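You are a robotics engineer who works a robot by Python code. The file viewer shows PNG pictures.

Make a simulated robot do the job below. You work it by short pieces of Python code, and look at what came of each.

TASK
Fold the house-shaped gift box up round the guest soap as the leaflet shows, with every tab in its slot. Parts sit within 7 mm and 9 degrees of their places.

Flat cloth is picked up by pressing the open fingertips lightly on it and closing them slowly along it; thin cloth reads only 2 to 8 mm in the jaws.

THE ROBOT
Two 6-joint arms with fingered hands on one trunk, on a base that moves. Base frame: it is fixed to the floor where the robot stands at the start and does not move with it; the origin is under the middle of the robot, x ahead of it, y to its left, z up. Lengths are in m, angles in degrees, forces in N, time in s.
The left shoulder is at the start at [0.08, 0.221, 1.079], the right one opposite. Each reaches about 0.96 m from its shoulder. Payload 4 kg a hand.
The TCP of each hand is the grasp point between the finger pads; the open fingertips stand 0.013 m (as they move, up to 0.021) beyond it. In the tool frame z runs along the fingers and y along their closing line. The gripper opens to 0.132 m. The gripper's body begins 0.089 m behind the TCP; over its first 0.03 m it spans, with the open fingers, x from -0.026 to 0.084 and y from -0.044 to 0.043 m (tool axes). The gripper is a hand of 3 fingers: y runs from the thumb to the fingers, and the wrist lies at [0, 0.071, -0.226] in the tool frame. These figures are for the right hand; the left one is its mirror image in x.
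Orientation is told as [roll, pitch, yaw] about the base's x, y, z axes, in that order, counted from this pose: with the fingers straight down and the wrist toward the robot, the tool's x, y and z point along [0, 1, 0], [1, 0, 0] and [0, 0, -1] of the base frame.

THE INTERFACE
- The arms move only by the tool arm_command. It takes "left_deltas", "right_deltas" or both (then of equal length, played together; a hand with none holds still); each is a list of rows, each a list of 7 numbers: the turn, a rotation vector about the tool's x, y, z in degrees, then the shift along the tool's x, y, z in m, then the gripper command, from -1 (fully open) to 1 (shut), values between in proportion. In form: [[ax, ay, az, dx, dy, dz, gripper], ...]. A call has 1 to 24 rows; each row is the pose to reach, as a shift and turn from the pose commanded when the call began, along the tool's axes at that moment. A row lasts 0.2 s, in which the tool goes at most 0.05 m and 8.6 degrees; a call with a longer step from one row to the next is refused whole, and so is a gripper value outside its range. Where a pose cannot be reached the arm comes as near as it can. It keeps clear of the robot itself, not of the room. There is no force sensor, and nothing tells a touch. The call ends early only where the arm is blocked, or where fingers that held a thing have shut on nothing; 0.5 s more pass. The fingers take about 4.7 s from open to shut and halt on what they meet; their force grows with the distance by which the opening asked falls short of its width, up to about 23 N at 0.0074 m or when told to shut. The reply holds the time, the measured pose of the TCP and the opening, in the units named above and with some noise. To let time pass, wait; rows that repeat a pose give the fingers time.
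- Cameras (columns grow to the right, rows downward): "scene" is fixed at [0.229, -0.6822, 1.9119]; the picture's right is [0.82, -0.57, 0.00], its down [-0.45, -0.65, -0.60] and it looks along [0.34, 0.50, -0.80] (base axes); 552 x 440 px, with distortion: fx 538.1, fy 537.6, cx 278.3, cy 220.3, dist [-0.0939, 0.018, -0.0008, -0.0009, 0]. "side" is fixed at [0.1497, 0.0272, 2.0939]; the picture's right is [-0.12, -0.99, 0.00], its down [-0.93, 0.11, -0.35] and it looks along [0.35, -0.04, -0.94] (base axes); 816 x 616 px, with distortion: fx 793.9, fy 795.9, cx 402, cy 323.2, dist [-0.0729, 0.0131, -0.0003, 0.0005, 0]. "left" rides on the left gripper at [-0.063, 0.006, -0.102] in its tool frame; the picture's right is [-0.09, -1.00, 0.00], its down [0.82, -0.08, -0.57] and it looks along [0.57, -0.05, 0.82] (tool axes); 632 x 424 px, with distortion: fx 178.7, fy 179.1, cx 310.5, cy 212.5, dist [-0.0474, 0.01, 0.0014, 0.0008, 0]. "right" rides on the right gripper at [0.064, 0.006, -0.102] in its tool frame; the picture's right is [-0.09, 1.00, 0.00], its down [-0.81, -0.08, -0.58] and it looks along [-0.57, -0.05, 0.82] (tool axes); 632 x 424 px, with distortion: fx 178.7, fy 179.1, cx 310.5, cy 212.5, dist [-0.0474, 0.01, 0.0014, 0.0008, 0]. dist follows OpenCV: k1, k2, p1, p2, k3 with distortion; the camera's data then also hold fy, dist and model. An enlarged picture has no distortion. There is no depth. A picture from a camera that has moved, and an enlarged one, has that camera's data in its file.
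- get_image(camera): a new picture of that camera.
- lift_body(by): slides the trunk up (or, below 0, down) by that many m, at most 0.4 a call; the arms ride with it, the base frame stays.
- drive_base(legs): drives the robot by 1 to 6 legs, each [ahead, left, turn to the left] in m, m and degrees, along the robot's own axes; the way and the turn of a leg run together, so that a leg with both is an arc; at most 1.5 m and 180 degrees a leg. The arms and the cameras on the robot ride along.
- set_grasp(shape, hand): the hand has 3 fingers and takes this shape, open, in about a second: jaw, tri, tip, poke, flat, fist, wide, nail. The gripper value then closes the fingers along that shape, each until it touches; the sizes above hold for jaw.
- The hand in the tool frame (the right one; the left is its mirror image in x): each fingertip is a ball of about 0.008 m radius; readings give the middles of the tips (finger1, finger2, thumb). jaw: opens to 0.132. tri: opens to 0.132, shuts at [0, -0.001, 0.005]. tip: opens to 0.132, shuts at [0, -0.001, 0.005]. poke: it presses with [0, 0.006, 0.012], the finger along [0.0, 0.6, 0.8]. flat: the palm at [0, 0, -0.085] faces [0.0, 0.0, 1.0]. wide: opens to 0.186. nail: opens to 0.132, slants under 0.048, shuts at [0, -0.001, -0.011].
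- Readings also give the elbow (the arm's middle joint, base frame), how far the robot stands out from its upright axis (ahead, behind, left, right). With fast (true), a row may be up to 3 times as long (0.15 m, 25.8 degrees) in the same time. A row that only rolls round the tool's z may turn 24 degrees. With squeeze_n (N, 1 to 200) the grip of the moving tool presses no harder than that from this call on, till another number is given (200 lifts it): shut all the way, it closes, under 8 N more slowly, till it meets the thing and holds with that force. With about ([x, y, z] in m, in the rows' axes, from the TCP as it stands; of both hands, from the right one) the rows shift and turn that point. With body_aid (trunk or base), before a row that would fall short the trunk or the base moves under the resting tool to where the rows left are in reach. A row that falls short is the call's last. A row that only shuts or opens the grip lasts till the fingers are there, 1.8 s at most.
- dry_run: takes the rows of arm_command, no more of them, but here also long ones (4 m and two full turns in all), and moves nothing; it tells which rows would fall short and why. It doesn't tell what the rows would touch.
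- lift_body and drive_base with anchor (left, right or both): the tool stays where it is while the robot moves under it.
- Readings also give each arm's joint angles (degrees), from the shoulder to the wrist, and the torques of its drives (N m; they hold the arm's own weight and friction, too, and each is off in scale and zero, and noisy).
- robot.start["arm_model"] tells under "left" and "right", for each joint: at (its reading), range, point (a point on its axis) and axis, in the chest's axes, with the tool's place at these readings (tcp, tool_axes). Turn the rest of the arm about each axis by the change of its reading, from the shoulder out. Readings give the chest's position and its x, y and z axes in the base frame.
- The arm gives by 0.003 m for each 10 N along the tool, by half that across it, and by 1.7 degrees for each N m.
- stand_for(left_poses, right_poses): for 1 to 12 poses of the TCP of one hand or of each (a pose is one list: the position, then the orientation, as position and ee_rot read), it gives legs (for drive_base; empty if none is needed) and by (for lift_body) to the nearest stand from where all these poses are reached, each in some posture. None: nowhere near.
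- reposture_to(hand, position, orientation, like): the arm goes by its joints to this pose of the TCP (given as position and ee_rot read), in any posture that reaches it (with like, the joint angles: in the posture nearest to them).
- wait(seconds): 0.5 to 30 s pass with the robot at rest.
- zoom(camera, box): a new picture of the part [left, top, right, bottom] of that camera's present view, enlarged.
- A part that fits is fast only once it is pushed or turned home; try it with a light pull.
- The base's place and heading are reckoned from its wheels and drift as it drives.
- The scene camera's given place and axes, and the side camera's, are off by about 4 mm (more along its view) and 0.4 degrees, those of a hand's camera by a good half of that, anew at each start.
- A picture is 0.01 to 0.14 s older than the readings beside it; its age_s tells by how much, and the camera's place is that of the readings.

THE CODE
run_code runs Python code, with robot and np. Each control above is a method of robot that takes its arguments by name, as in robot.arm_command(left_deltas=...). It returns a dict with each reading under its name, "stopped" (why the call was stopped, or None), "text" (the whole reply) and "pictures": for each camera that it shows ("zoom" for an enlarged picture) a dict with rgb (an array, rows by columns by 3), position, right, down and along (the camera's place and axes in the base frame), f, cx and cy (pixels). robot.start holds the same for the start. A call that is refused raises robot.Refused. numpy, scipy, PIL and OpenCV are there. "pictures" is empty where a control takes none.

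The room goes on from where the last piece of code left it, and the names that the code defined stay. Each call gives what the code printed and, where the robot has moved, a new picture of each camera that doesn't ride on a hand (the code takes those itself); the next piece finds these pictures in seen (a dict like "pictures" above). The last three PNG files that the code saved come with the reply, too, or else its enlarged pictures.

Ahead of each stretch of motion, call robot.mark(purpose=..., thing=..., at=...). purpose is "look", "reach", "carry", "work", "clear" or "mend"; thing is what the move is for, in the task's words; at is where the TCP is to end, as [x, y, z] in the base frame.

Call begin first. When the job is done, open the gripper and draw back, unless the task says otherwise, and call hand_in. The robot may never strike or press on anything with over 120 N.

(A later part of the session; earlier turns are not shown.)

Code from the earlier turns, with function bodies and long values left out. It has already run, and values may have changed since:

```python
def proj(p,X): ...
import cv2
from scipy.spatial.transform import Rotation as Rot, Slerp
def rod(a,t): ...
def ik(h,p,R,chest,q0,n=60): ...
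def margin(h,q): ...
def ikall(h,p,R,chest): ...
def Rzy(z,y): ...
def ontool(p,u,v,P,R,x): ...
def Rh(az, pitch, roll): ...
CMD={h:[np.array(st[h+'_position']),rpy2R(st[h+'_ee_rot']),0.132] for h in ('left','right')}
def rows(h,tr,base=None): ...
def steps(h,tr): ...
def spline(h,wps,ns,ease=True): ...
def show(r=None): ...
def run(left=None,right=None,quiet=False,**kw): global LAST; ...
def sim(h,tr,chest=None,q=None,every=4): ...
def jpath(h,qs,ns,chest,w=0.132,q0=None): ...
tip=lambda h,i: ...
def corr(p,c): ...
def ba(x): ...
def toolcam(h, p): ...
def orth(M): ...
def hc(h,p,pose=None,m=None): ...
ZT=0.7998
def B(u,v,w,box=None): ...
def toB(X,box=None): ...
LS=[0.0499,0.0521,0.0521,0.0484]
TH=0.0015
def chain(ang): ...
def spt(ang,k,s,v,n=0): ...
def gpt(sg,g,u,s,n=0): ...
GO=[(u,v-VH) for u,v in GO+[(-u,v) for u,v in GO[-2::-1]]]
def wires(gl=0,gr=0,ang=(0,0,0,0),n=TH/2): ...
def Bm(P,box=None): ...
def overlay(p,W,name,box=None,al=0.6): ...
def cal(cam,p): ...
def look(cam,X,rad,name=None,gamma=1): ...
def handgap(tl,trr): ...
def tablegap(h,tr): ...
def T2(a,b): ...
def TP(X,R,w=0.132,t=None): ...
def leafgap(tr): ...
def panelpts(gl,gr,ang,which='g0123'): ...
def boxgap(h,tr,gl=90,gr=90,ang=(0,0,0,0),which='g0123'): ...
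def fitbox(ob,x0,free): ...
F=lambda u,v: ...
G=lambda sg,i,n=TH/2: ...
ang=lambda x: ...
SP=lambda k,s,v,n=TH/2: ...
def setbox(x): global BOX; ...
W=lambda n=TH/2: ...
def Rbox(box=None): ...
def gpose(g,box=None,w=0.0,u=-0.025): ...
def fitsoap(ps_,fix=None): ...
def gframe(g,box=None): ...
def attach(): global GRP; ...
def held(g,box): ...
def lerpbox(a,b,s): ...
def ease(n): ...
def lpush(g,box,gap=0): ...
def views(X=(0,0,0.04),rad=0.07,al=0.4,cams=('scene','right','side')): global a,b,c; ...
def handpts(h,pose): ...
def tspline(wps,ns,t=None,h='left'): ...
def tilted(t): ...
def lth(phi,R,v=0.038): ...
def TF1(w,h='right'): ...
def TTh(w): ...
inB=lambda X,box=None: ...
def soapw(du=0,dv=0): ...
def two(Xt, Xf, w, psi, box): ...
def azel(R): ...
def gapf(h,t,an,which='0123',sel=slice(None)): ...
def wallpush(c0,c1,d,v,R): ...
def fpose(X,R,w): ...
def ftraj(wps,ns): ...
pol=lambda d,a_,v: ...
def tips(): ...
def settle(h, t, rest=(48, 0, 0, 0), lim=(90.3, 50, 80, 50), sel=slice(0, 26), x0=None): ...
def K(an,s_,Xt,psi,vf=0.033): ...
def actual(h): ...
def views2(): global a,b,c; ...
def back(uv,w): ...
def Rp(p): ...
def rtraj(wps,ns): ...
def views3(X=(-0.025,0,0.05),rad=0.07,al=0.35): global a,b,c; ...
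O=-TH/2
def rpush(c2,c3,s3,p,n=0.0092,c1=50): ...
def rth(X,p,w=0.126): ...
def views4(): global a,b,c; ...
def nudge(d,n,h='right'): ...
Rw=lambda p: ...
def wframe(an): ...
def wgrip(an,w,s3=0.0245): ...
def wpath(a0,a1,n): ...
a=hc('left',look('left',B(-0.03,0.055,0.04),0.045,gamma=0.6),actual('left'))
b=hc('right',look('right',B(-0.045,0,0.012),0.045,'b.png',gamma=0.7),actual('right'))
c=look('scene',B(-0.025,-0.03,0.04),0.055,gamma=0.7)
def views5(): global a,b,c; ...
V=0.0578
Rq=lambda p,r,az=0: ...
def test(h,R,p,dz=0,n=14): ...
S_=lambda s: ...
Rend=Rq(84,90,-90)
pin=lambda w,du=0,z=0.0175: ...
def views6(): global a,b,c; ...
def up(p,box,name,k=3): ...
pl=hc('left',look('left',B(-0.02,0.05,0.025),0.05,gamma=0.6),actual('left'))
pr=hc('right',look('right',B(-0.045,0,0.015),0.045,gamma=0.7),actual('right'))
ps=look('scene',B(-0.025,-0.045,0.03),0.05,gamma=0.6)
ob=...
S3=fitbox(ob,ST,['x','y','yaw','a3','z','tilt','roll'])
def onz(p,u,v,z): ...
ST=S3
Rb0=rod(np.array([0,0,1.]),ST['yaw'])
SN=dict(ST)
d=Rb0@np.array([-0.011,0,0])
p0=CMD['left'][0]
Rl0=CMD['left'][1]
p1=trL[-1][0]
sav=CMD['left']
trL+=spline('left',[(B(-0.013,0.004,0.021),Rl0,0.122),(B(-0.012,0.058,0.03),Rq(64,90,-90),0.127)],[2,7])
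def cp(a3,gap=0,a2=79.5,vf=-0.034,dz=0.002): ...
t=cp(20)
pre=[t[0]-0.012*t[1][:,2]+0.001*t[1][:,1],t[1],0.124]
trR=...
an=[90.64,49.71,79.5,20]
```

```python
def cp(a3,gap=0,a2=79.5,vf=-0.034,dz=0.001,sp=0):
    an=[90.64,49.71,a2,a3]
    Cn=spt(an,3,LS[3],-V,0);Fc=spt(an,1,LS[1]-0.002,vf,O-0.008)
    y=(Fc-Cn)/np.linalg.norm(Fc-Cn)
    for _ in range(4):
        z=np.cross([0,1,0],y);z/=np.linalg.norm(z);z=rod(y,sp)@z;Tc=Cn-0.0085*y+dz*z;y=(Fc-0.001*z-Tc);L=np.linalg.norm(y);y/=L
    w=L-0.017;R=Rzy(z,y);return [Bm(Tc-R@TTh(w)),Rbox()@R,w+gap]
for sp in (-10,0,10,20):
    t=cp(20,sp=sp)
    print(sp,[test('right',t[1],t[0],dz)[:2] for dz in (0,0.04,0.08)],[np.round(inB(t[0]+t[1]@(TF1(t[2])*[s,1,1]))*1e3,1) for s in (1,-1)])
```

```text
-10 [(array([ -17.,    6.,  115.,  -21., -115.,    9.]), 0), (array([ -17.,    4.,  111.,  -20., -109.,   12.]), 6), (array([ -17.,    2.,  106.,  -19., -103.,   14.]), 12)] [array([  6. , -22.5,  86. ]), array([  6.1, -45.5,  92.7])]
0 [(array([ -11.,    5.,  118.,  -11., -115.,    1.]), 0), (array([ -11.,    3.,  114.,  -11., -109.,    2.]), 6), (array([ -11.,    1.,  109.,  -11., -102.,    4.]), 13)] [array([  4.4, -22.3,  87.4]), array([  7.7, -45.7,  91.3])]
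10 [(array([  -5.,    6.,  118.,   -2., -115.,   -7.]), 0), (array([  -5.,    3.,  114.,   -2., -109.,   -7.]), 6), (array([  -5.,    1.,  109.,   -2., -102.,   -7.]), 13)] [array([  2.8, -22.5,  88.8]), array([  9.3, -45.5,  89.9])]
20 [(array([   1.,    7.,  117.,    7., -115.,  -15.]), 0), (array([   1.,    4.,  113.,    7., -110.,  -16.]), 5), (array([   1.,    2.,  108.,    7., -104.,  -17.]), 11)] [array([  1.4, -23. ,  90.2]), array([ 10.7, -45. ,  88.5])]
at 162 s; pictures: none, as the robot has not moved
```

```python
robot.mark(purpose='carry',thing='gift box',at=[float(x) for x in trL[4][0]])
r=run(left=trL[:5],quiet=True)
robot.mark(purpose='clear',thing='gift box',at=[float(x) for x in trL[-1][0]])
r=run(left=trL[5:],quiet=True)
t=cp(20,sp=-5)
robot.mark(purpose='reach',thing='front wall of the gift box',at=[float(x) for x in t[0]])
LAST=robot.lift_body(by=0.055,anchor='left')
print(LAST['text'][:600])
show()
ST=dict(SN);setbox(ST)
pl=hc('left',look('left',B(-0.02,0.05,0.03),0.06,gamma=0.6),actual('left'))
pr=hc('right',look('right',B(-0.045,0,0.035),0.06,gamma=0.7),actual('right'))
ps=look('scene',B(-0.02,-0.03,0.03),0.07,gamma=0.6)
overlay(pl,W(TH/2),'a.png',al=0.2);overlay(pr,W(O),'b.png',al=0.2);overlay(ps,W(TH/2),'c.png',al=0.2)
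```

```text
time_s: 168.8
left_position: [0.6578, -0.2197, 0.829]
left_ee_rot: [25.9, 0.0, 176.1]
left_gripper_width: 0.1252
left_shape: jaw
left_fingertips: [[-0.0117, 0.0716, 0.0052], [0.0114, 0.0704, 0.0047], [0.0006, -0.073, 0.0043]]
left_joint angles: [-22.0, 19.5, 0.0, 86.5, 8.0, -60.2, -153.4]
left_joint torques: [1.45, 15.08, -0.07, 8.23, 0.07, 0.62, 0.29]
left_elbow: [0.2799, 0.0164, 0.975]
right_position: [0.5493, -0.2966, 0.8879]
right_ee_rot: [84.8, -10.1, -96.2]
right_gripper_width: 0.1317
right_shape: jaw
right_fingertips: [[0.0121, 0.0744, 0.0066], [-0.0118, 0.0746, 0.005], [-0.0006, -0.074
left p [ 0.6578 -0.2197  0.829 ] err mm [ 0.5 -0.9 -0.8] rot err [ 0.1 -0.   0.5] w 0.1252 
   q [-22.0, 19.5, 0.0, 86.5, 8.0, -60.2, -153.4] tq [1.45, 15.08, -0.07, 8.23, 0.07, 0.62, 0.29] 
   tips [[-0.0117, 0.0716, 0.0052], [0.0114, 0.0704, 0.0047], [0.0006, -0.073, 0.0043]]
right p [ 0.5493 -0.2966  0.8879] err mm [-0.5  1.  55.3] rot err [-0.1  0.1 -0.1] w 0.1317 
   q [-9.2, -29.1, 0.0, 117.4, 69.1, -25.1, 13.9] tq [0.49, -0.16, -0.98, 7.58, 0.0, 0.2, 0.05] 
   tips [[0.0121, 0.0744, 0.0066], [-0.0118, 0.0746, 0.005], [-0.0006, -0.0747, 0.004]]
t 168.8 chest [0.0508, -0.1479, 1.3141] stopped None
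at 169 s; pictures: scene, side, a.png, b.png, c.png
```

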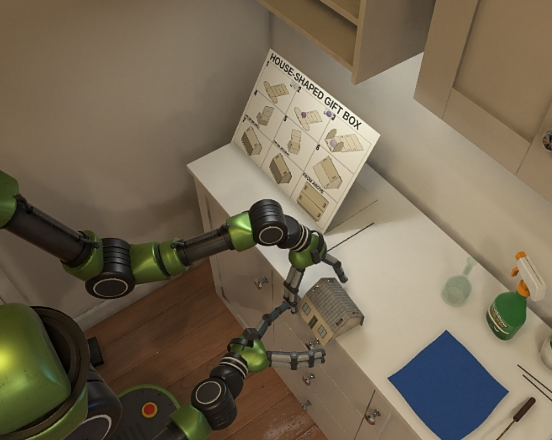

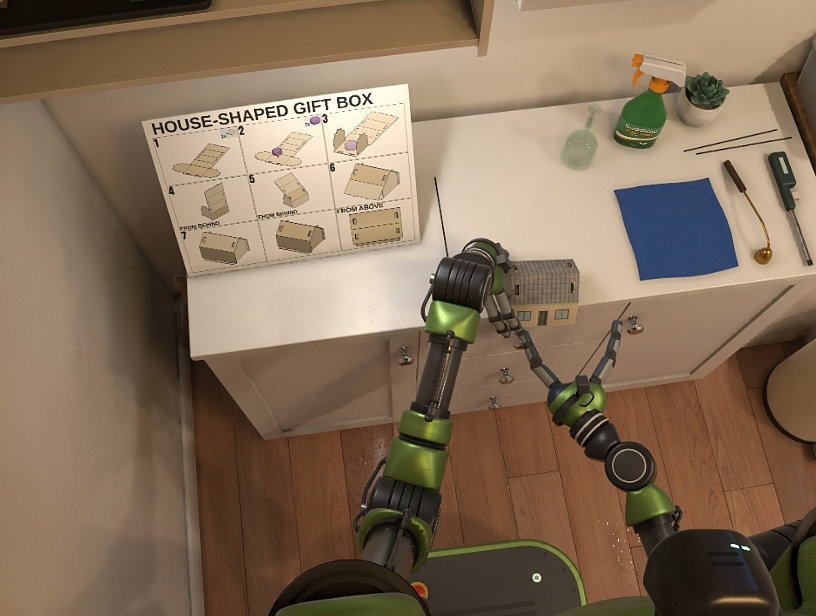

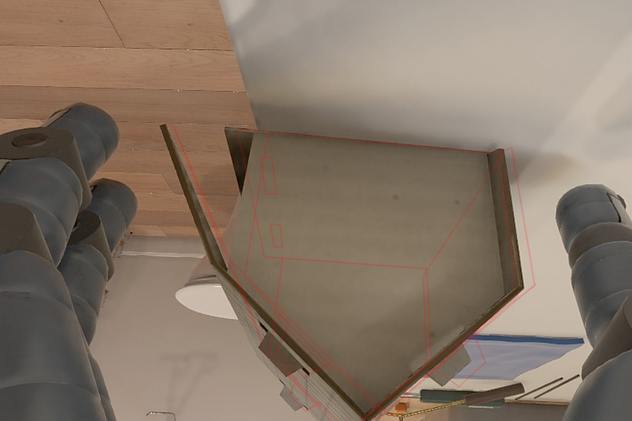

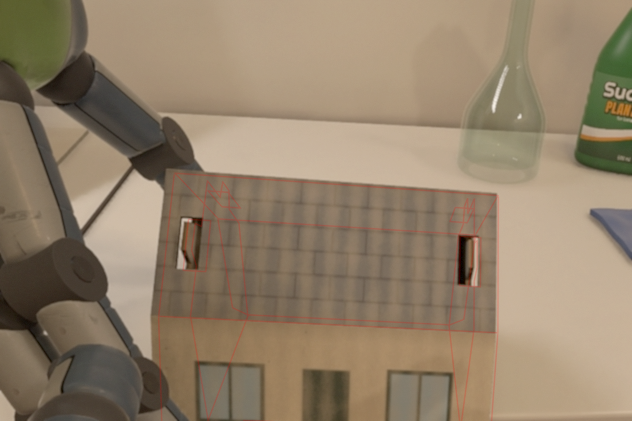

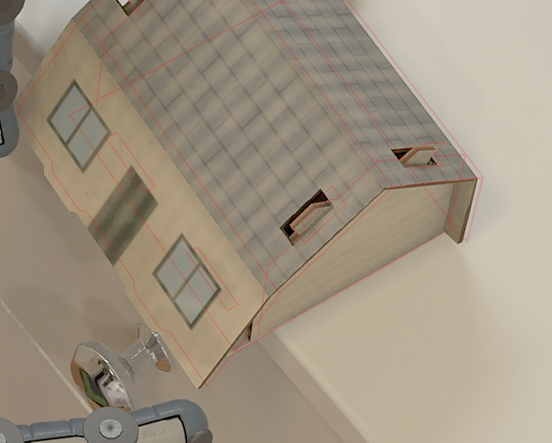

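```python
CMD['right'][0]=CMD['right'][0]+np.array([-0.001,0.0015,0.055])
pl=hc('left',look('left',B(-0.02,0.055,0.04),0.07,'a.png',gamma=0.45),actual('left'))
pl2=hc('left',look('left',B(-0.04,0.055,0.035),0.035,'b.png',gamma=0.45),actual('left'))
pa=look('side',B(-0.01,0,0.04),0.085,'c.png',gamma=0.8)
```

```text
at 169 s; pictures: a.png, b.png, c.png
```

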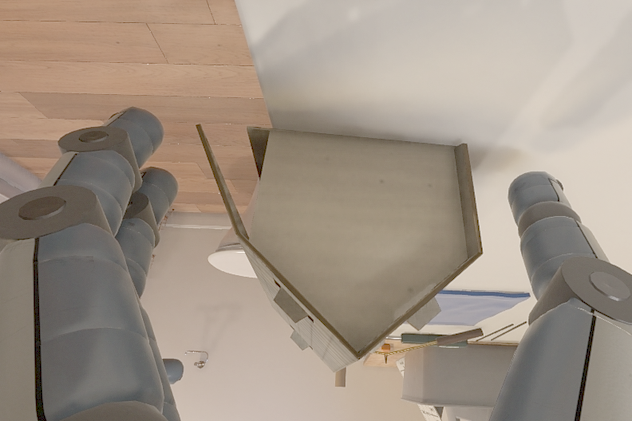

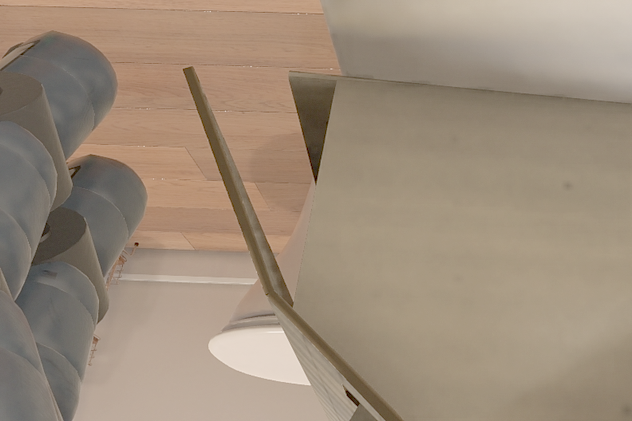

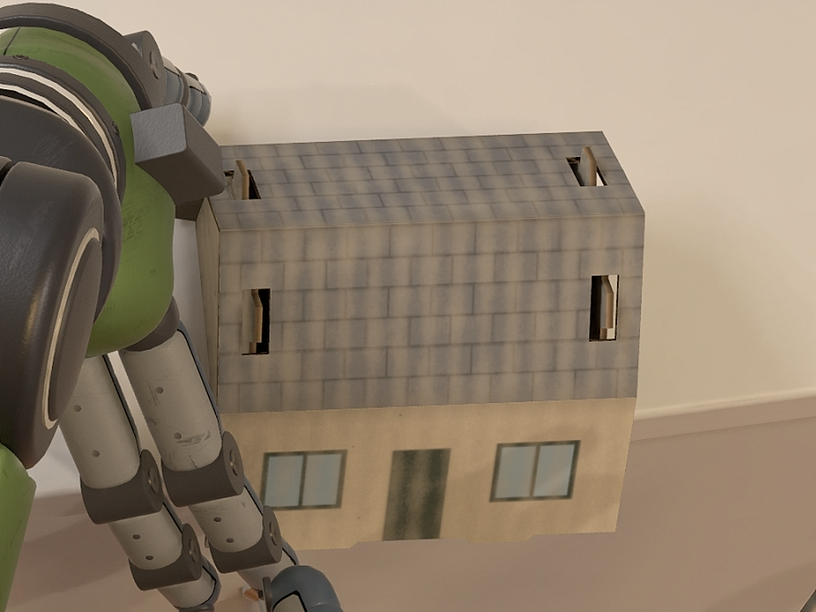

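```python
ob=[(pl,SP(3,LS[3],V,0),198,124),(pl,F(-0.0481,0.0504),247.5,129),(pl,G(1,0,O),270,131),(pl,SP(3,0,V,0),245,240),(pl,SP(2,0,V),358,352),(pl,SP(1,0,V),477.5,253),(pl,SP(0,0,V,0),464.5,144),
(pl,G(1,3,O),273,299),(pl,G(1,4,O),295,322),(pl,G(1,9,O),441,310),(pl,G(1,8,O),418,330),
(pa,SP(2,0,V),219,230),(pa,SP(2,0,-V),644,213),(pa,SP(3,0,V,0),218,414),(pa,SP(3,0,-V,0),636,398),(pa,SP(3,LS[3],-V,O),615,531),(pa,SP(1,0,-V,O),601,131),
(ps,SP(2,0,-V),384,189),(ps,SP(3,0,-V),266,297),(ps,SP(3,LS[3],-V,0),200,388),(ps,SP(1,0,-V,0),475,179),(ps,SP(0,0,-V,0),460,242),
(pr,SP(2,0,V,O),166,169),(pr,SP(2,0,-V,O),497,194),(pr,SP(3,0,V,O),151,316),(pr,SP(3,0,-V,O),496,333)]
S2=fitbox(ob,ST,['x','y','yaw','a0','a1','a2','a3','gl','z','tilt','roll'])
S3=fitbox(ob,ST,['x','y','yaw','a0','a1','a2','a3','gl'])
S4=fitbox(ob[:11],S3,['x','y','z','tilt','a0','a1','a2','a3','gl'])
ST=S3;setbox(ST);print(chain(ang(ST))[0]);print(chain(ang(S4))[0])
overlay(pl,W(0),'a.png',al=0.3);overlay(pl2,W(0),'b.png',al=0.3)
tips()
```

```text
{'x': 0.6612, 'y': -0.277, 'yaw': -4.6261, 'a0': 90.1606, 'a1': 48.859, 'a2': 80.8246, 'a3': 21.0093, 'gl': 90.6602, 'z': 0.8011, 'tilt': 1.073, 'roll': -0.2778} res mm [ 0.2  0.2  0.1 -1.   0.6 -0.8 -2.2 -1.6  1.1  2.1  1.3  0.1  0.5 -2.8 -0.4  0.3 -0.5  0.3  0.6  1.2  0.7  0.9  0.4  0.4  0.4  0.3  0.2  0.   0.6 -0.3  0.8
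 -0.1  1.   0.2 -0.3 -1.   1.1 -1.  -0.3 -0.4 -0.4 -0.5 -0.6  1.6  0.4  0.9  0.6 -0.2  0.4  0.8  0.5  0.5]
{'x': 0.661, 'y': -0.2768, 'yaw': -4.4198, 'a0': 91.0809, 'a1': 47.4669, 'a2': 81.1144, 'a3': 22.1689, 'gl': 93.5539} res mm [ 0.   0.3 -0.3 -1.2  0.3 -1.1 -2.3 -1.4  1.7  1.4  0.8 -1.6  0.1 -4.5  0.9  0.5  0.7  0.2  0.1  0.2  0.6 -0.1  0.4  0.1  0.2 -0.1  0.4  0.1  0.6 -0.5  0.7
 -0.2  0.4  1.   0.5 -0.8  1.5 -0.9 -0.1 -0.3 -0.6  0.4 -1.   2.4  1.   1.4  0.4  0.6  0.5  0.7  0.6  0.7]
{'x': 0.661, 'y': -0.2798, 'z': 0.8001, 'tilt': 0.9806, 'a0': 89.6679, 'a1': 50.2526, 'a2': 80.5144, 'a3': 18.9574, 'gl': 89.3882} res mm [ 0.4  1.3  0.5  0.4  0.9  0.5 -1.2 -2.   0.6  0.9  0.2  0.4 -0.8 -1.9 -0.2 -0.1 -0.4 -0.3 -0.1  0.6  0.3  0.2]
[[ 0.0396  0.0008]
 [ 0.0387  0.0506]
 [-0.0004  0.0851]
 [-0.0405  0.0519]
 [-0.0633  0.0092]]
[[ 0.0396  0.0008]
 [ 0.0399  0.0506]
 [ 0.      0.0842]
 [-0.0396  0.0504]
 [-0.0643  0.0087]]
left [array([-79.8,  65.7,  20.2]), array([-78.6,  45.2,  30.8]), array([64.8, 55.1, 26.4])]
right [array([-104.9,  -99.4,  112. ]), array([-108.7, -103.6,   88.7]), array([-104.3,   45.4,   73.9])]
at 169 s; pictures: a.png, b.png
```

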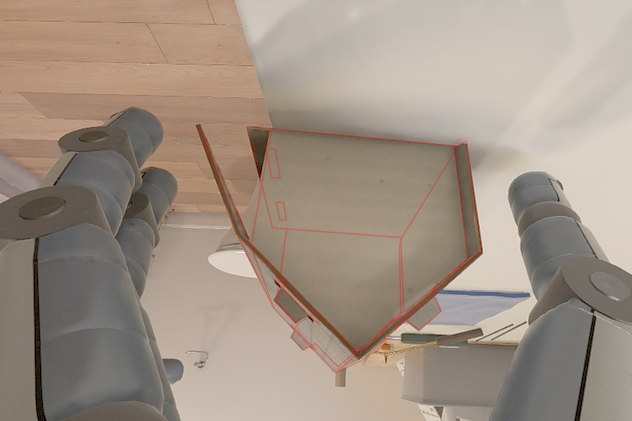

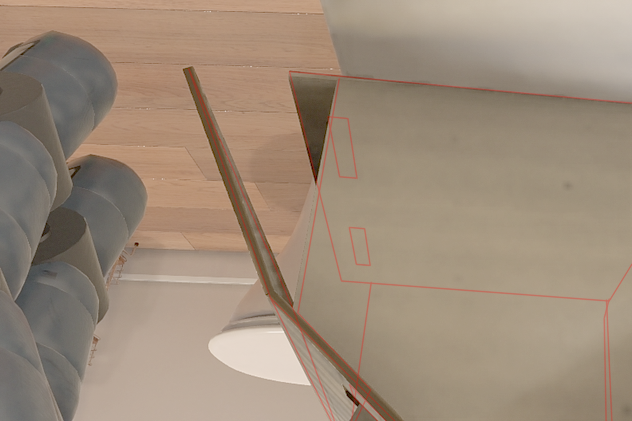

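```python
ST.update(a0=90.4,a1=49.4,a2=80.0,a3=21,gl=91.5);setbox(ST)
def cp(a3,gap=0,a2=None,vf=-0.034,dz=0.001,sp=-5):
    an=[ST['a0'],ST['a1'],ST['a2'] if a2 is None else a2,a3]
    Cn=spt(an,3,LS[3],-V,0);Fc=spt(an,1,LS[1]-0.002,vf,O-0.008)
    y=(Fc-Cn)/np.linalg.norm(Fc-Cn)
    for _ in range(4):
        z=np.cross([0,1,0],y);z/=np.linalg.norm(z);z=rod(y,sp)@z;Tc=Cn-0.0085*y+dz*z;y=(Fc-0.001*z-Tc);L=np.linalg.norm(y);y/=L
    w=L-0.017;R=Rzy(z,y);return [Bm(Tc-R@TTh(w)),Rbox()@R,w+gap]
t=cp(21);pre=[t[0]-0.003*t[1][:,2]+0.001*t[1][:,1],t[1],0.116]
sl=Slerp([0,1],Rot.from_matrix([CMD['right'][1],t[1]]))
trR=spline('right',[(t[0]-0.065*t[1][:,2]+Rb0@np.array([0,0,-0.005]),sl(0.72).as_matrix(),0.128),(t[0]-0.02*t[1][:,2]+0.001*t[1][:,1],sl(0.97).as_matrix(),0.123),tuple(pre)],[11,5,3])
print(steps('right',trR));sim('right',trR,every=3)
bg=boxgap('right',trR,ang=ang(ST));hh=handgap([CMD['left']],trR)
print('box R',bg);print('hh',hh);print('tab',tablegap('right',trR))
assert bg.min()>=3 and hh.min()>=10
r=run(right=trR)
def views7():
    global a,b,c
    Cn=Bm(spt(ang(ST),3,LS[3],-V,0))
    a=hc('left',look('left',B(-0.03,0.055,0.04),0.05,'a.png',gamma=0.5),actual('left'))
    b=hc('right',look('right',Cn+[0,0.01,0],0.025,'b.png',gamma=0.7),actual('right'))
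    c=look('scene',B(-0.03,-0.055,0.045),0.065,'c.png',gamma=0.6)
views7();tips()
```

```text
(np.float64(0.011079396327750223), np.float64(7.119988218520283))
0 [ 0.549 -0.297  0.888] [ -8. -29. 118.  64. -28.  18.] wrist [ 0.32  -0.341  0.926] elbow [-0.018 -0.391  0.967]
3 [ 0.552 -0.301  0.887] [ -4. -27. 124.  39. -48.  28.] wrist [ 0.337 -0.353  0.97 ] elbow [-0.006 -0.379  0.962]
6 [ 0.56  -0.305  0.886] [ -5. -21. 128.  23. -70.  29.] wrist [ 0.366 -0.35   1.015] elbow [ 0.029 -0.377  0.951]
9 [ 0.57  -0.31   0.885] [ -8. -13. 128.   9. -90.  25.] wrist [ 0.402 -0.329  1.05 ] elbow [ 0.08  -0.376  0.941]
12 [ 0.588 -0.314  0.876] [ -12.   -6.  123.   -3. -102.   17.] wrist [ 0.443 -0.303  1.062] elbow [ 0.129 -0.369  0.938]
15 [ 0.612 -0.318  0.86 ] [ -14.    0.  115.  -14. -107.    9.] wrist [ 0.482 -0.279  1.053] elbow [ 0.167 -0.359  0.94 ]
18 [ 0.622 -0.32   0.851] [ -14.    2.  112.  -15. -107.    8.] wrist [ 0.494 -0.275  1.046] elbow [ 0.177 -0.357  0.941]
right margin 7.7 err 2e-05 max dq 8.8
box R [58 57 56 54 53 51 50 49 48 47 46 41 34 26 19 14  9  6  6]
hh [18 18 20 23 25 29 34 41 48 55 63 68 73 76 64 56 50 46 44]
tab [89 86 84 82 81 80 80 80 80 80 79 75 68 61 54 49 43 39 37]
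left p [ 0.6579 -0.2196  0.8295] err mm [ 0.6 -0.8 -0.3] rot err [ 0.1 -0.   0.5] w 0.1252 
   q [-22.0, 19.5, 0.0, 86.9, 7.9, -60.3, -153.3] tq [1.48, 15.51, -0.12, 8.11, 0.17, 0.57, 0.23] 
   tips [[-0.0117, 0.0716, 0.0052], [0.0114, 0.0704, 0.0047], [0.0006, -0.073, 0.0043]]
right p [ 0.6226 -0.3214  0.8519] err mm [ 1.1 -1.6  0.7] rot err [0.1 0.  0.1] w 0.1154 
   q [-14.3, 1.6, 0.0, 112.7, -15.5, -106.9, 7.8] tq [0.63, 9.27, -0.77, 6.34, -0.37, 0.16, 0.22] 
   tips [[0.0122, 0.0637, 0.0062], [-0.0125, 0.0631, 0.0048], [0.0, -0.0631, 0.0043]]
t 173.0 chest [0.0521, -0.1477, 1.3132] stopped None
left [array([-79.8,  65.7,  20.2]), array([-78.6,  45.2,  30.8]), array([64.8, 55.1, 26.4])]
right [array([  7.9, -20.8,  92.3]), array([  8.3, -44.8,  98.2]), array([-72.4, -60. ,   1.6])]
at 173 s; pictures: scene, side, a.png, b.png, c.png
```

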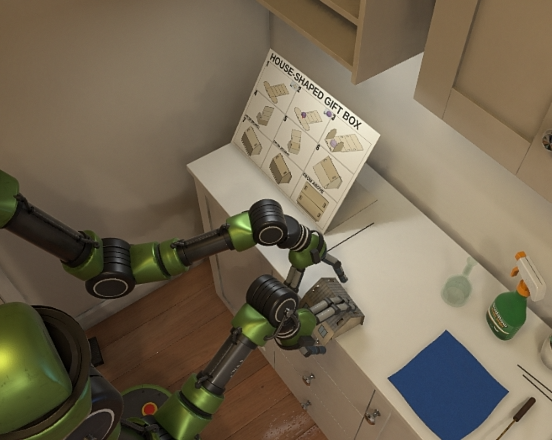

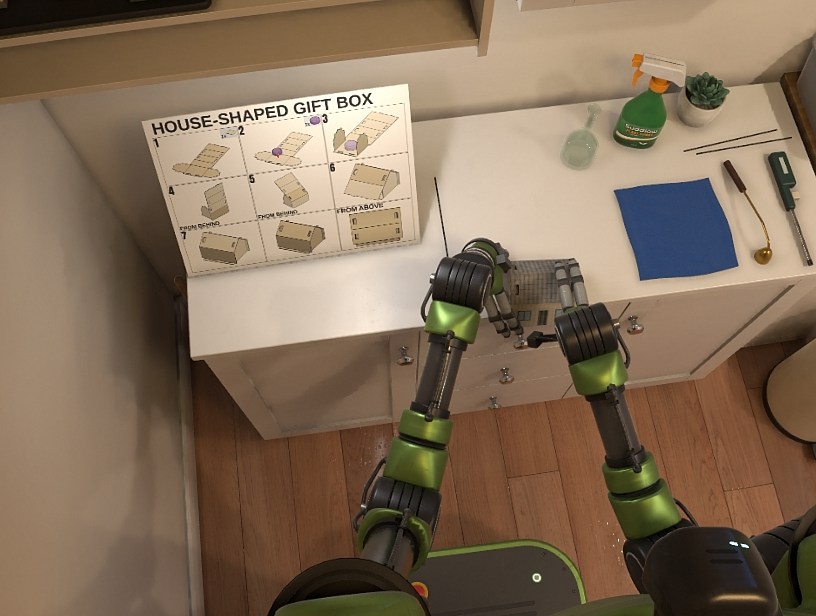

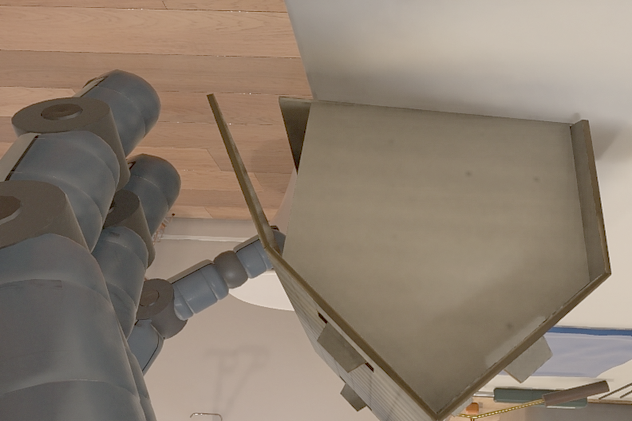

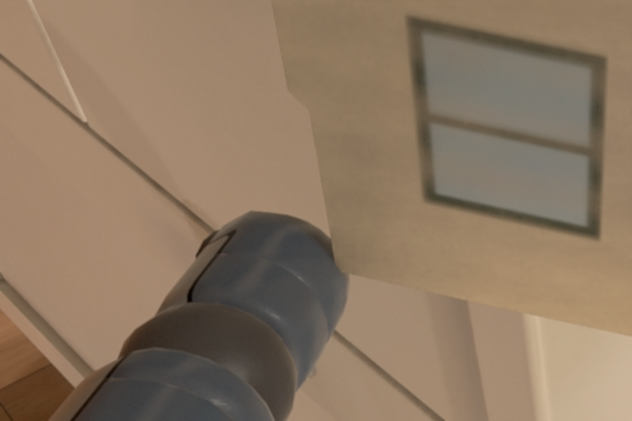

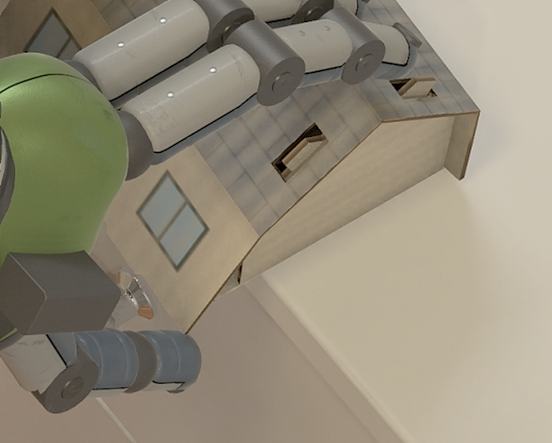

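```python
def ray(p,u,v):
    d=p['along']+p['right']*(u-p['cx'])/p['f']+p['down']*(v-p['cy'])/p['f'];return np.array(p['position']),d/np.linalg.norm(d)
def tri2(obs):
    A=np.zeros((3,3));b_=np.zeros(3);rs=[ray(*o) for o in obs]
    for o,d in rs: M=np.eye(3)-np.outer(d,d);A+=M;b_+=M@o
    X=np.linalg.solve(A,b_);return X,[round(np.linalg.norm(np.cross(X-o,d))*1e3,1) for o,d in rs]
X,e=tri2([(b,337,271),(c,185,333)]);print('corner',inB(X),e,'model',spt(ang(ST),3,LS[3],-V,O))
pa_,Ra_=actual('right');Tc=pa_+Ra_@np.array(LAST['right_fingertips'][2]);print('thumb',inB(Tc),'corner in tool rel thumb',Ra_.T@(X-Tc)*1e3)
def circ(p,Cs,name,r=0.0085):
    im=p['rgb'].copy()
    for C in Cs:
        uv=proj(p,C)[0];rr=r*p['f']/((C-p['position'])@p['along']);cv2.circle(im,tuple(int(x) for x in uv),int(rr),(255,255,0),1);cv2.circle(im,tuple(int(x) for x in uv),2,(255,255,0),1)
    q=dict(p);q['rgb']=im;overlay(q,W(O),name,al=0.3)
Cs=[pa_+Ra_@np.array(t_) for t_ in LAST['right_fingertips']]
circ(b,Cs,'b.png');circ(c,Cs,'c.png')
d_=hc('right',look('right',B(0.003,-0.035,0.088),0.03,gamma=0.7),actual('right'));circ(d_,Cs,'a.png')
print([inB(C) for C in Cs])
```

```text
corner [-0.0633 -0.0577  0.0097] [np.float64(0.4), np.float64(0.4)] model [-0.0648 -0.0578  0.009 ]
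thumb [-0.0712 -0.0616  0.0023] corner in tool rel thumb [ 1.5406 11.3922  1.154 ]
[array([ 0.0091, -0.0222,  0.0931]), array([ 0.0094, -0.0463,  0.099 ]), array([-0.0712, -0.0616,  0.0023])]
at 173 s; pictures: b.png, c.png, a.png
```

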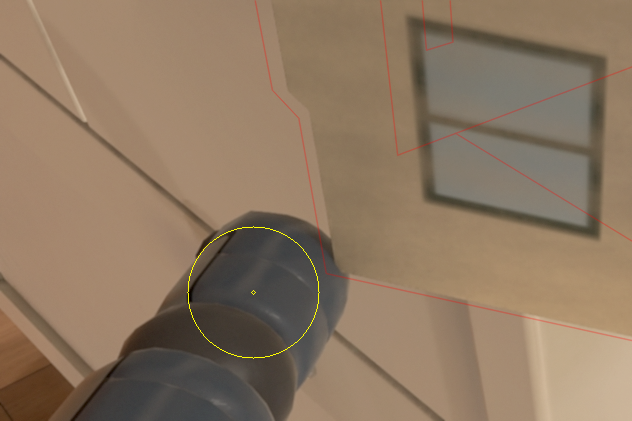

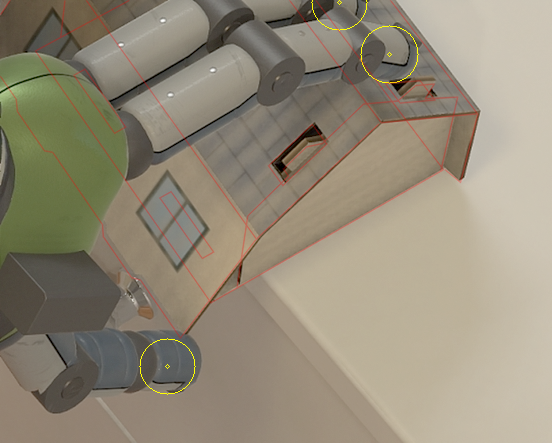

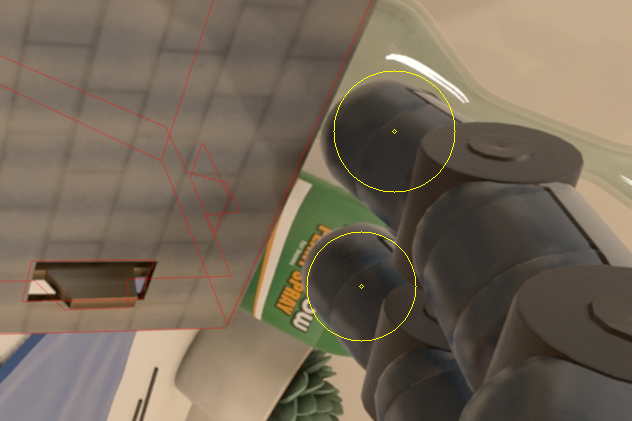

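```python
OFF=np.array([0.0003,0.0008,0])
def cpo(a3,gap=0,**k):
    t=cp(a3,gap,**k);t[0]=t[0]+OFF;return t
trR=spline('right',[tuple(cpo(21,0.004))],[3])+[cpo(21,0.0)]+[cpo(21+19*s_,-0.001) for s_ in ease(6)]
print([round(t[2],4) for t in trR])
robot.mark(purpose='work',thing='front wall of the gift box',at=[float(x) for x in trR[-1][0]])
r=run(right=trR,squeeze_n=11)
ST['a3']=40
views7();tips()
```

```text
[np.float64(0.1126), np.float64(0.1091), np.float64(0.1057), np.float64(0.1017), np.float64(0.1004), np.float64(0.0998), np.float64(0.0987), np.float64(0.0974), np.float64(0.0964), np.float64(0.096)]
left p [ 0.658  -0.2196  0.8295] err mm [ 0.7 -0.8 -0.3] rot err [ 0.1 -0.   0.5] w 0.1252 
   q [-22.0, 19.5, 0.0, 86.8, 7.9, -60.3, -153.3] tq [1.57, 15.58, -0.12, 8.1, 0.16, 0.59, 0.23] 
   tips [[-0.0117, 0.0716, 0.0052], [0.0114, 0.0704, 0.0047], [0.0006, -0.073, 0.0043]]
right p [ 0.6323 -0.3209  0.8449] err mm [ 1.2 -0.7 -0.1] rot err [ 0.1 -0.  -0.1] w 0.095 
   q [-15.5, -1.9, 0.0, 111.9, -18.2, -95.3, 11.0] tq [0.18, 7.6, -0.82, 6.66, -0.54, 0.36, 0.24] 
   tips [[0.012, 0.056, 0.0045], [-0.0118, 0.0551, 0.0052], [0.0004, -0.0577, 0.0038]]
t 175.7 chest [0.0521, -0.1477, 1.3132] stopped None
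left [array([-79.8,  65.7,  20.2]), array([-78.6,  45.2,  30.8]), array([64.8, 55.1, 26.4])]
right [array([  5.5, -21.7,  86.5]), array([  6.7, -45. ,  91. ]), array([-52.8, -58.7,  -4.6])]
at 176 s; pictures: scene, side, a.png, b.png, c.png
```

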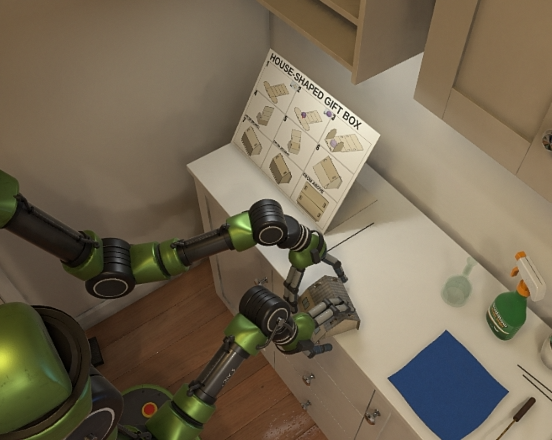

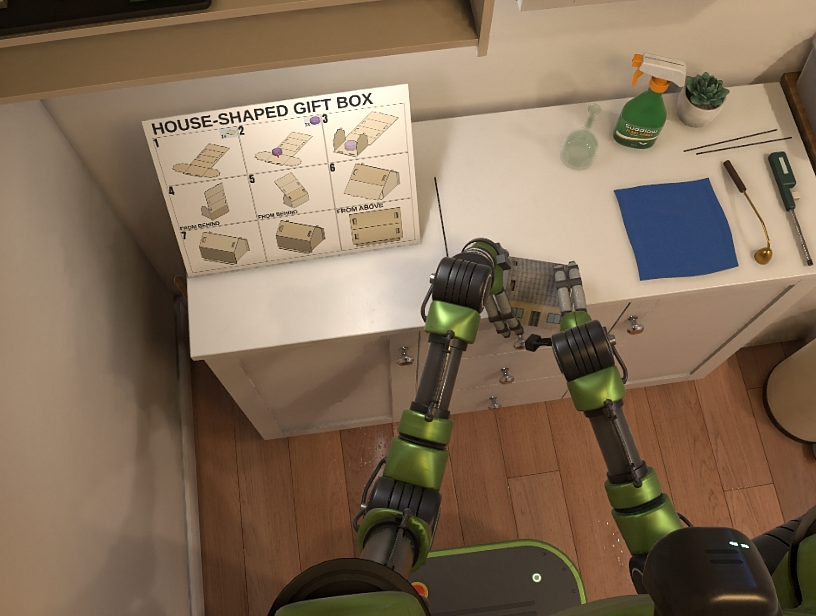

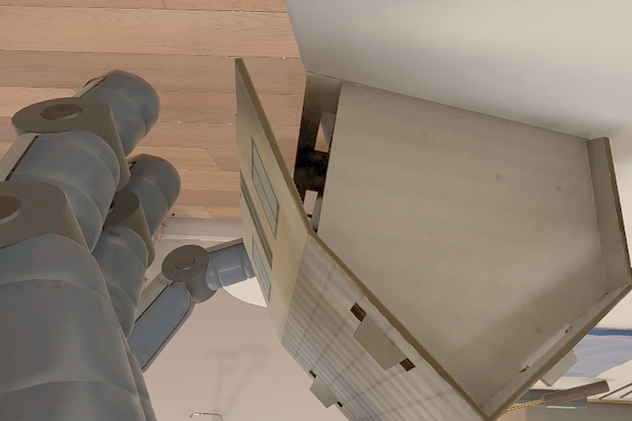

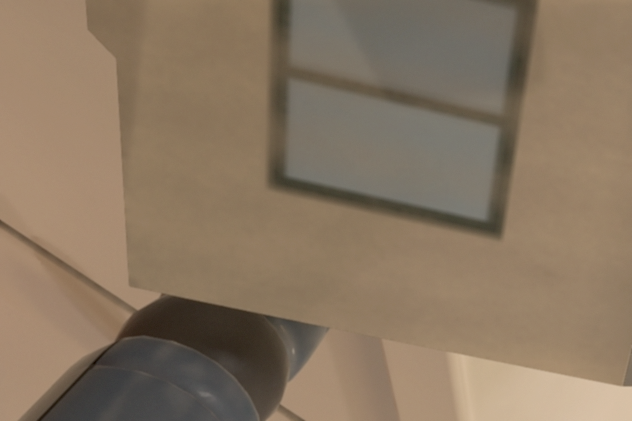

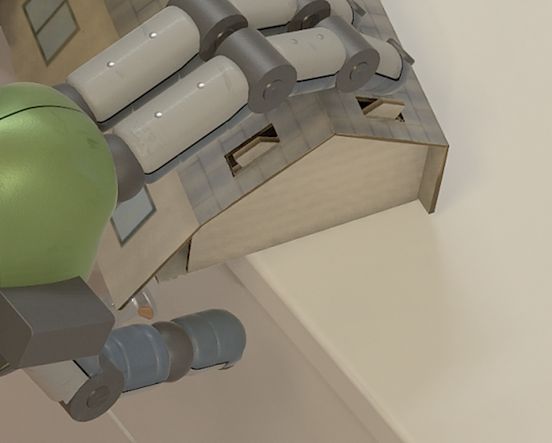

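```python
pa=look('side',B(-0.01,0,0.04),0.095,'c.png',gamma=0.8)
ob=[(a,SP(3,LS[3],V,0),238,58),(a,F(-0.0481,0.0504),307,73),(a,G(1,0,O),341,83),(a,SP(3,0,V,0),313,231),(a,SP(2,0,V),488,412),(a,SP(0,0,V,0),604,137),
(b,SP(3,LS[3],-V,O),129,286),(b,SP(3,0,-V,O),625,385),
(c,SP(2,0,-V),335,135),(c,SP(3,0,-V),199,229),(c,SP(3,LS[3],-V,0),119,309),(c,SP(1,0,-V,0),446,146),(c,SP(0,0,-V,0),432,212),(c,G(-1,0,O),188,272)]
ST['a3']=21
S2=fitbox(ob,ST,['x','y','yaw','a3','z','tilt','roll'])
S3=fitbox(ob,ST,['x','y','yaw','a3'])
S4=fitbox(ob,ST,['x','y','yaw','a2','a3','z','tilt','roll'])
ST=S2;setbox(ST);overlay(a,W(0),'a.png',al=0.3);overlay(c,W(0),'b.png',al=0.3);overlay(pa,W(0),'c.png',al=0.3);tips()
for y in (-0.22,-0.275,-0.33): print(inB(np.array([0.627,y,ZT])))
```

```text
{'x': 0.6606, 'y': -0.274, 'yaw': -16.072, 'a3': 20.7105, 'z': 0.801, 'tilt': 1.3327, 'roll': 0.2634} res mm [ 0.3 -0.5  0.7 -0.3  1.1 -0.6 -1.1  0.3  0.1  2.2  1.3 -2.5 -0.1  1.  -0.4  1.6 -0.6 -0.   0.6 -0.8  0.2  0.6 -0.1 -0.5 -0.3  1.3  0.2  0.4]
{'x': 0.66, 'y': -0.2741, 'yaw': -16.1077, 'a3': 21.1929} res mm [ 0.3 -0.5  0.2 -0.5  0.6 -1.  -0.4 -0.   1.4  0.8  0.4 -4.4  0.1  1.3 -0.1  1.3  0.5 -0.2  1.1 -1.   0.2  0.5  0.2  0.2 -1.   2.5 -0.3  0.7]
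{'x': 0.6604, 'y': -0.2741, 'yaw': -16.0768, 'a2': 81.4002, 'a3': 18.4341, 'z': 0.8013, 'tilt': 1.3283, 'roll': 0.1919} res mm [ 0.3 -0.7  0.4 -0.1  0.8 -0.4 -0.4 -0.2 -0.1  2.6  1.1 -2.2 -0.2  1.  -0.5  1.1 -0.7 -0.2  1.1 -0.7  0.2  0.7 -0.3 -0.6 -0.4  1.3  0.1  0.3]
left [array([-89.8,  45.9,  20.9]), array([-84.3,  26. ,  31.5]), array([54. , 64.6, 23.7])]
right [array([ 12.9, -22.2,  85.1]), array([ 18.9, -44.8,  89.7]), array([-38.9, -70.7,  -4.5])]
[-0.0473  0.0426 -0.0003]
[-0.0321 -0.0102 -0.0004]
[-0.0169 -0.0631 -0.0005]
at 176 s; pictures: a.png, b.png, c.png
```

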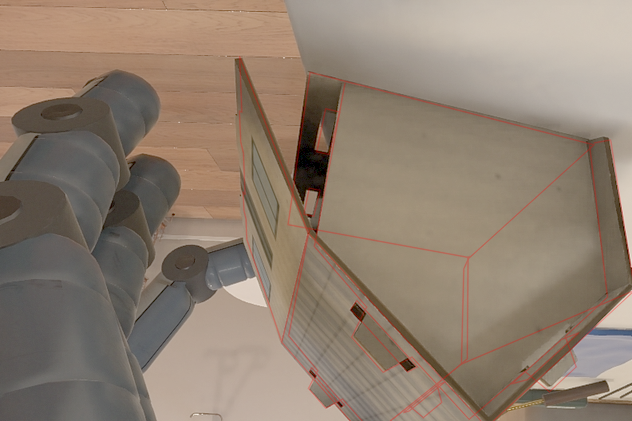

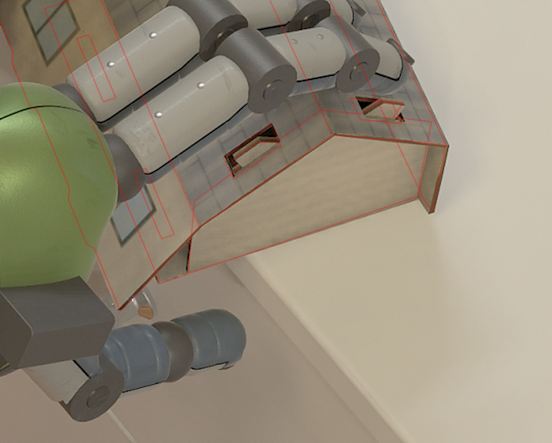

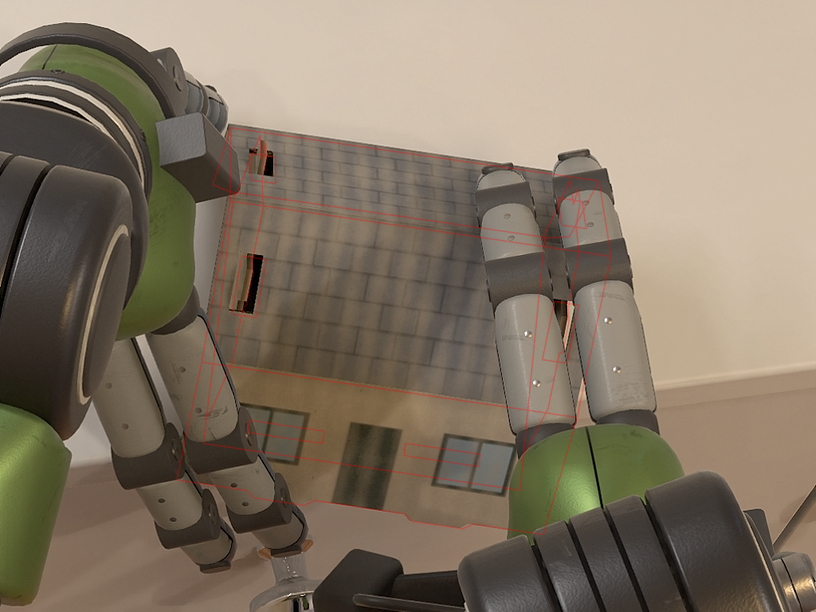

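```python
ST=dict(S3);setbox(ST)
Rl=Rq(66,90,-90)
pinL=lambda w,du=0,z=0.0195:[B(0.041-w/2+du,0.036,z),Rl,w]
trL=spline('left',[(B(-0.012,0.04,0.023),Rl,0.12),tuple(pinL(0.106)),tuple(pinL(0.085,-0.002,0.0185))],[5,3,6]);trL+=[trL[-1]]
def cpo(a3,gap=0,**k):
    t=cp(a3,gap,dz=0.005,**k);t[0]=t[0]+OFF;return t
t=cpo(40,0.02);p0,R0,w0=CMD['right']
trR=spline('right',[(p0+[-0.002,0,0.0],R0,0.111),(t[0]+Rbox()@np.array([-0.001,-0.006,0]),t[1],t[2]),tuple(t)],[3,7,4])
print(t[2]);sim('right',trR);sim('left',trL)
print('box R',boxgap('right',trR,ang=ang(ST)),boxgap('right',trR,ang=[90.4,49.4,80,40]));print('box L',boxgap('left',trL,ang=ang(ST)),boxgap('left',trL,ang=ang(ST),which='g12'));print('hh',handgap(trL,trR));print('tab',tablegap('right',trR),tablegap('left',trL))
```

```text
0.11686692971033609
0 [ 0.631 -0.32   0.845] [-15.  -2. 112. -18. -95.  11.] wrist [ 0.477 -0.273  1.018] elbow [ 0.154 -0.362  0.938]
4 [ 0.627 -0.32   0.845] [-17.  -2. 111. -19. -96.  15.] wrist [ 0.474 -0.265  1.016] elbow [ 0.153 -0.362  0.938]
8 [ 0.621 -0.317  0.844] [-20.  -1. 110. -23. -97.  25.] wrist [ 0.472 -0.241  1.011] elbow [ 0.157 -0.359  0.938]
12 [ 0.623 -0.312  0.844] [-22.  -0. 109. -23. -98.  27.] wrist [ 0.475 -0.232  1.011] elbow [ 0.162 -0.356  0.938]
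13 [ 0.623 -0.311  0.844] [-22.  -0. 109. -23. -98.  28.] wrist [ 0.476 -0.232  1.011] elbow [ 0.163 -0.356  0.938]
right margin 17.1 err 1e-05 max dq 2.6
0 [ 0.658 -0.22   0.829] [ -22.   20.   86.    9.  -60. -155.] wrist [ 0.597 -0.116  1.032] elbow [0.282 0.011 0.975]
4 [ 0.66  -0.232  0.823] [ -22.   23.   80.   16.  -61. -167.] wrist [ 0.616 -0.124  1.029] elbow [0.3   0.004 0.985]
8 [ 0.659 -0.237  0.819] [ -23.   24.   79.   16.  -60. -167.] wrist [ 0.616 -0.129  1.025] elbow [0.301 0.002 0.986]
12 [ 0.666 -0.238  0.818] [ -22.   25.   77.   16.  -59. -168.] wrist [ 0.623 -0.131  1.024] elbow [ 0.307 -0.     0.99 ]
14 [ 0.667 -0.239  0.818] [ -22.   25.   77.   16.  -59. -168.] wrist [ 0.624 -0.131  1.024] elbow [ 0.308 -0.     0.99 ]
left margin 4.3 err 2e-05 max dq 3.1
box R [3 4 6 7 7 6 5 5 5 4 4 3 2 2] [3 4 6 7 7 7 6 6 7 7 7 7 7 7]
box L [ 5  2  0  0  0 -1 -2 -3 -3 -4 -6 -7 -6 -6 -6] [ 6  3  0  0  0 -1 -2 -3 -3 -2 -1  1  2  3  3]
hh [35 37 39 40 39 38 35 32 30 29 30 31 32 33 33]
tab [15 17 19 21 23 25 27 29 30 30 30 29 28 27] [17 16 14 12 11  9  8  7  7  6  6  6  4  3  3]
at 176 s; pictures: none, as the robot has not moved
```

```python
trL=spline('left',[(B(-0.010,0.04,0.023),Rl,0.121),tuple(pinL(0.107,0.002)),tuple(pinL(0.085,-0.002,0.0185))],[5,3,6]);trL+=[trL[-1]]
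robot.mark(purpose='mend',thing='front wall of the gift box',at=[float(x) for x in trL[-1][0]])
r=run(left=trL,right=trR,squeeze_n=8)
ST['a3']=40
views7();tips()
```

```text
left p [ 0.6669 -0.239   0.8177] err mm [ 0.2 -0.5 -0.6] rot err [ 28.1  49.3 -18.6] w 0.0879 
   q [-22.3, 24.7, 0.0, 77.5, 16.1, -59.2, -167.5] tq [1.91, 17.73, -0.1, 8.11, 0.32, 0.62, 0.28] 
   tips [[-0.0123, 0.0524, 0.0056], [0.0121, 0.0506, 0.0057], [-0.0004, -0.0513, 0.0045]]
right p [ 0.6239 -0.3115  0.844 ] err mm [ 0.4 -0.3  0.1] rot err [-25.2 -53.8   5.3] w 0.1157 
   q [-21.6, -0.3, 0.0, 108.9, -23.4, -98.2, 27.3] tq [0.01, 8.79, -0.58, 6.61, -0.62, 0.36, 0.3] 
   tips [[0.0117, 0.0669, 0.0048], [-0.0124, 0.0661, 0.0051], [0.0, -0.0685, 0.0037]]
t 178.9 chest [0.0523, -0.1477, 1.3132] stopped None
left [array([-55.9,  45. ,   8.4]), array([-54.1,  22.6,  18.2]), array([47.8, 34.5, 14.2])]
right [array([ 11. , -19.4,  95.6]), array([ 11.8, -43. , 100.6]), array([-54.4, -61.9, -15.7])]
at 179 s; pictures: scene, side, a.png, b.png, c.png
```

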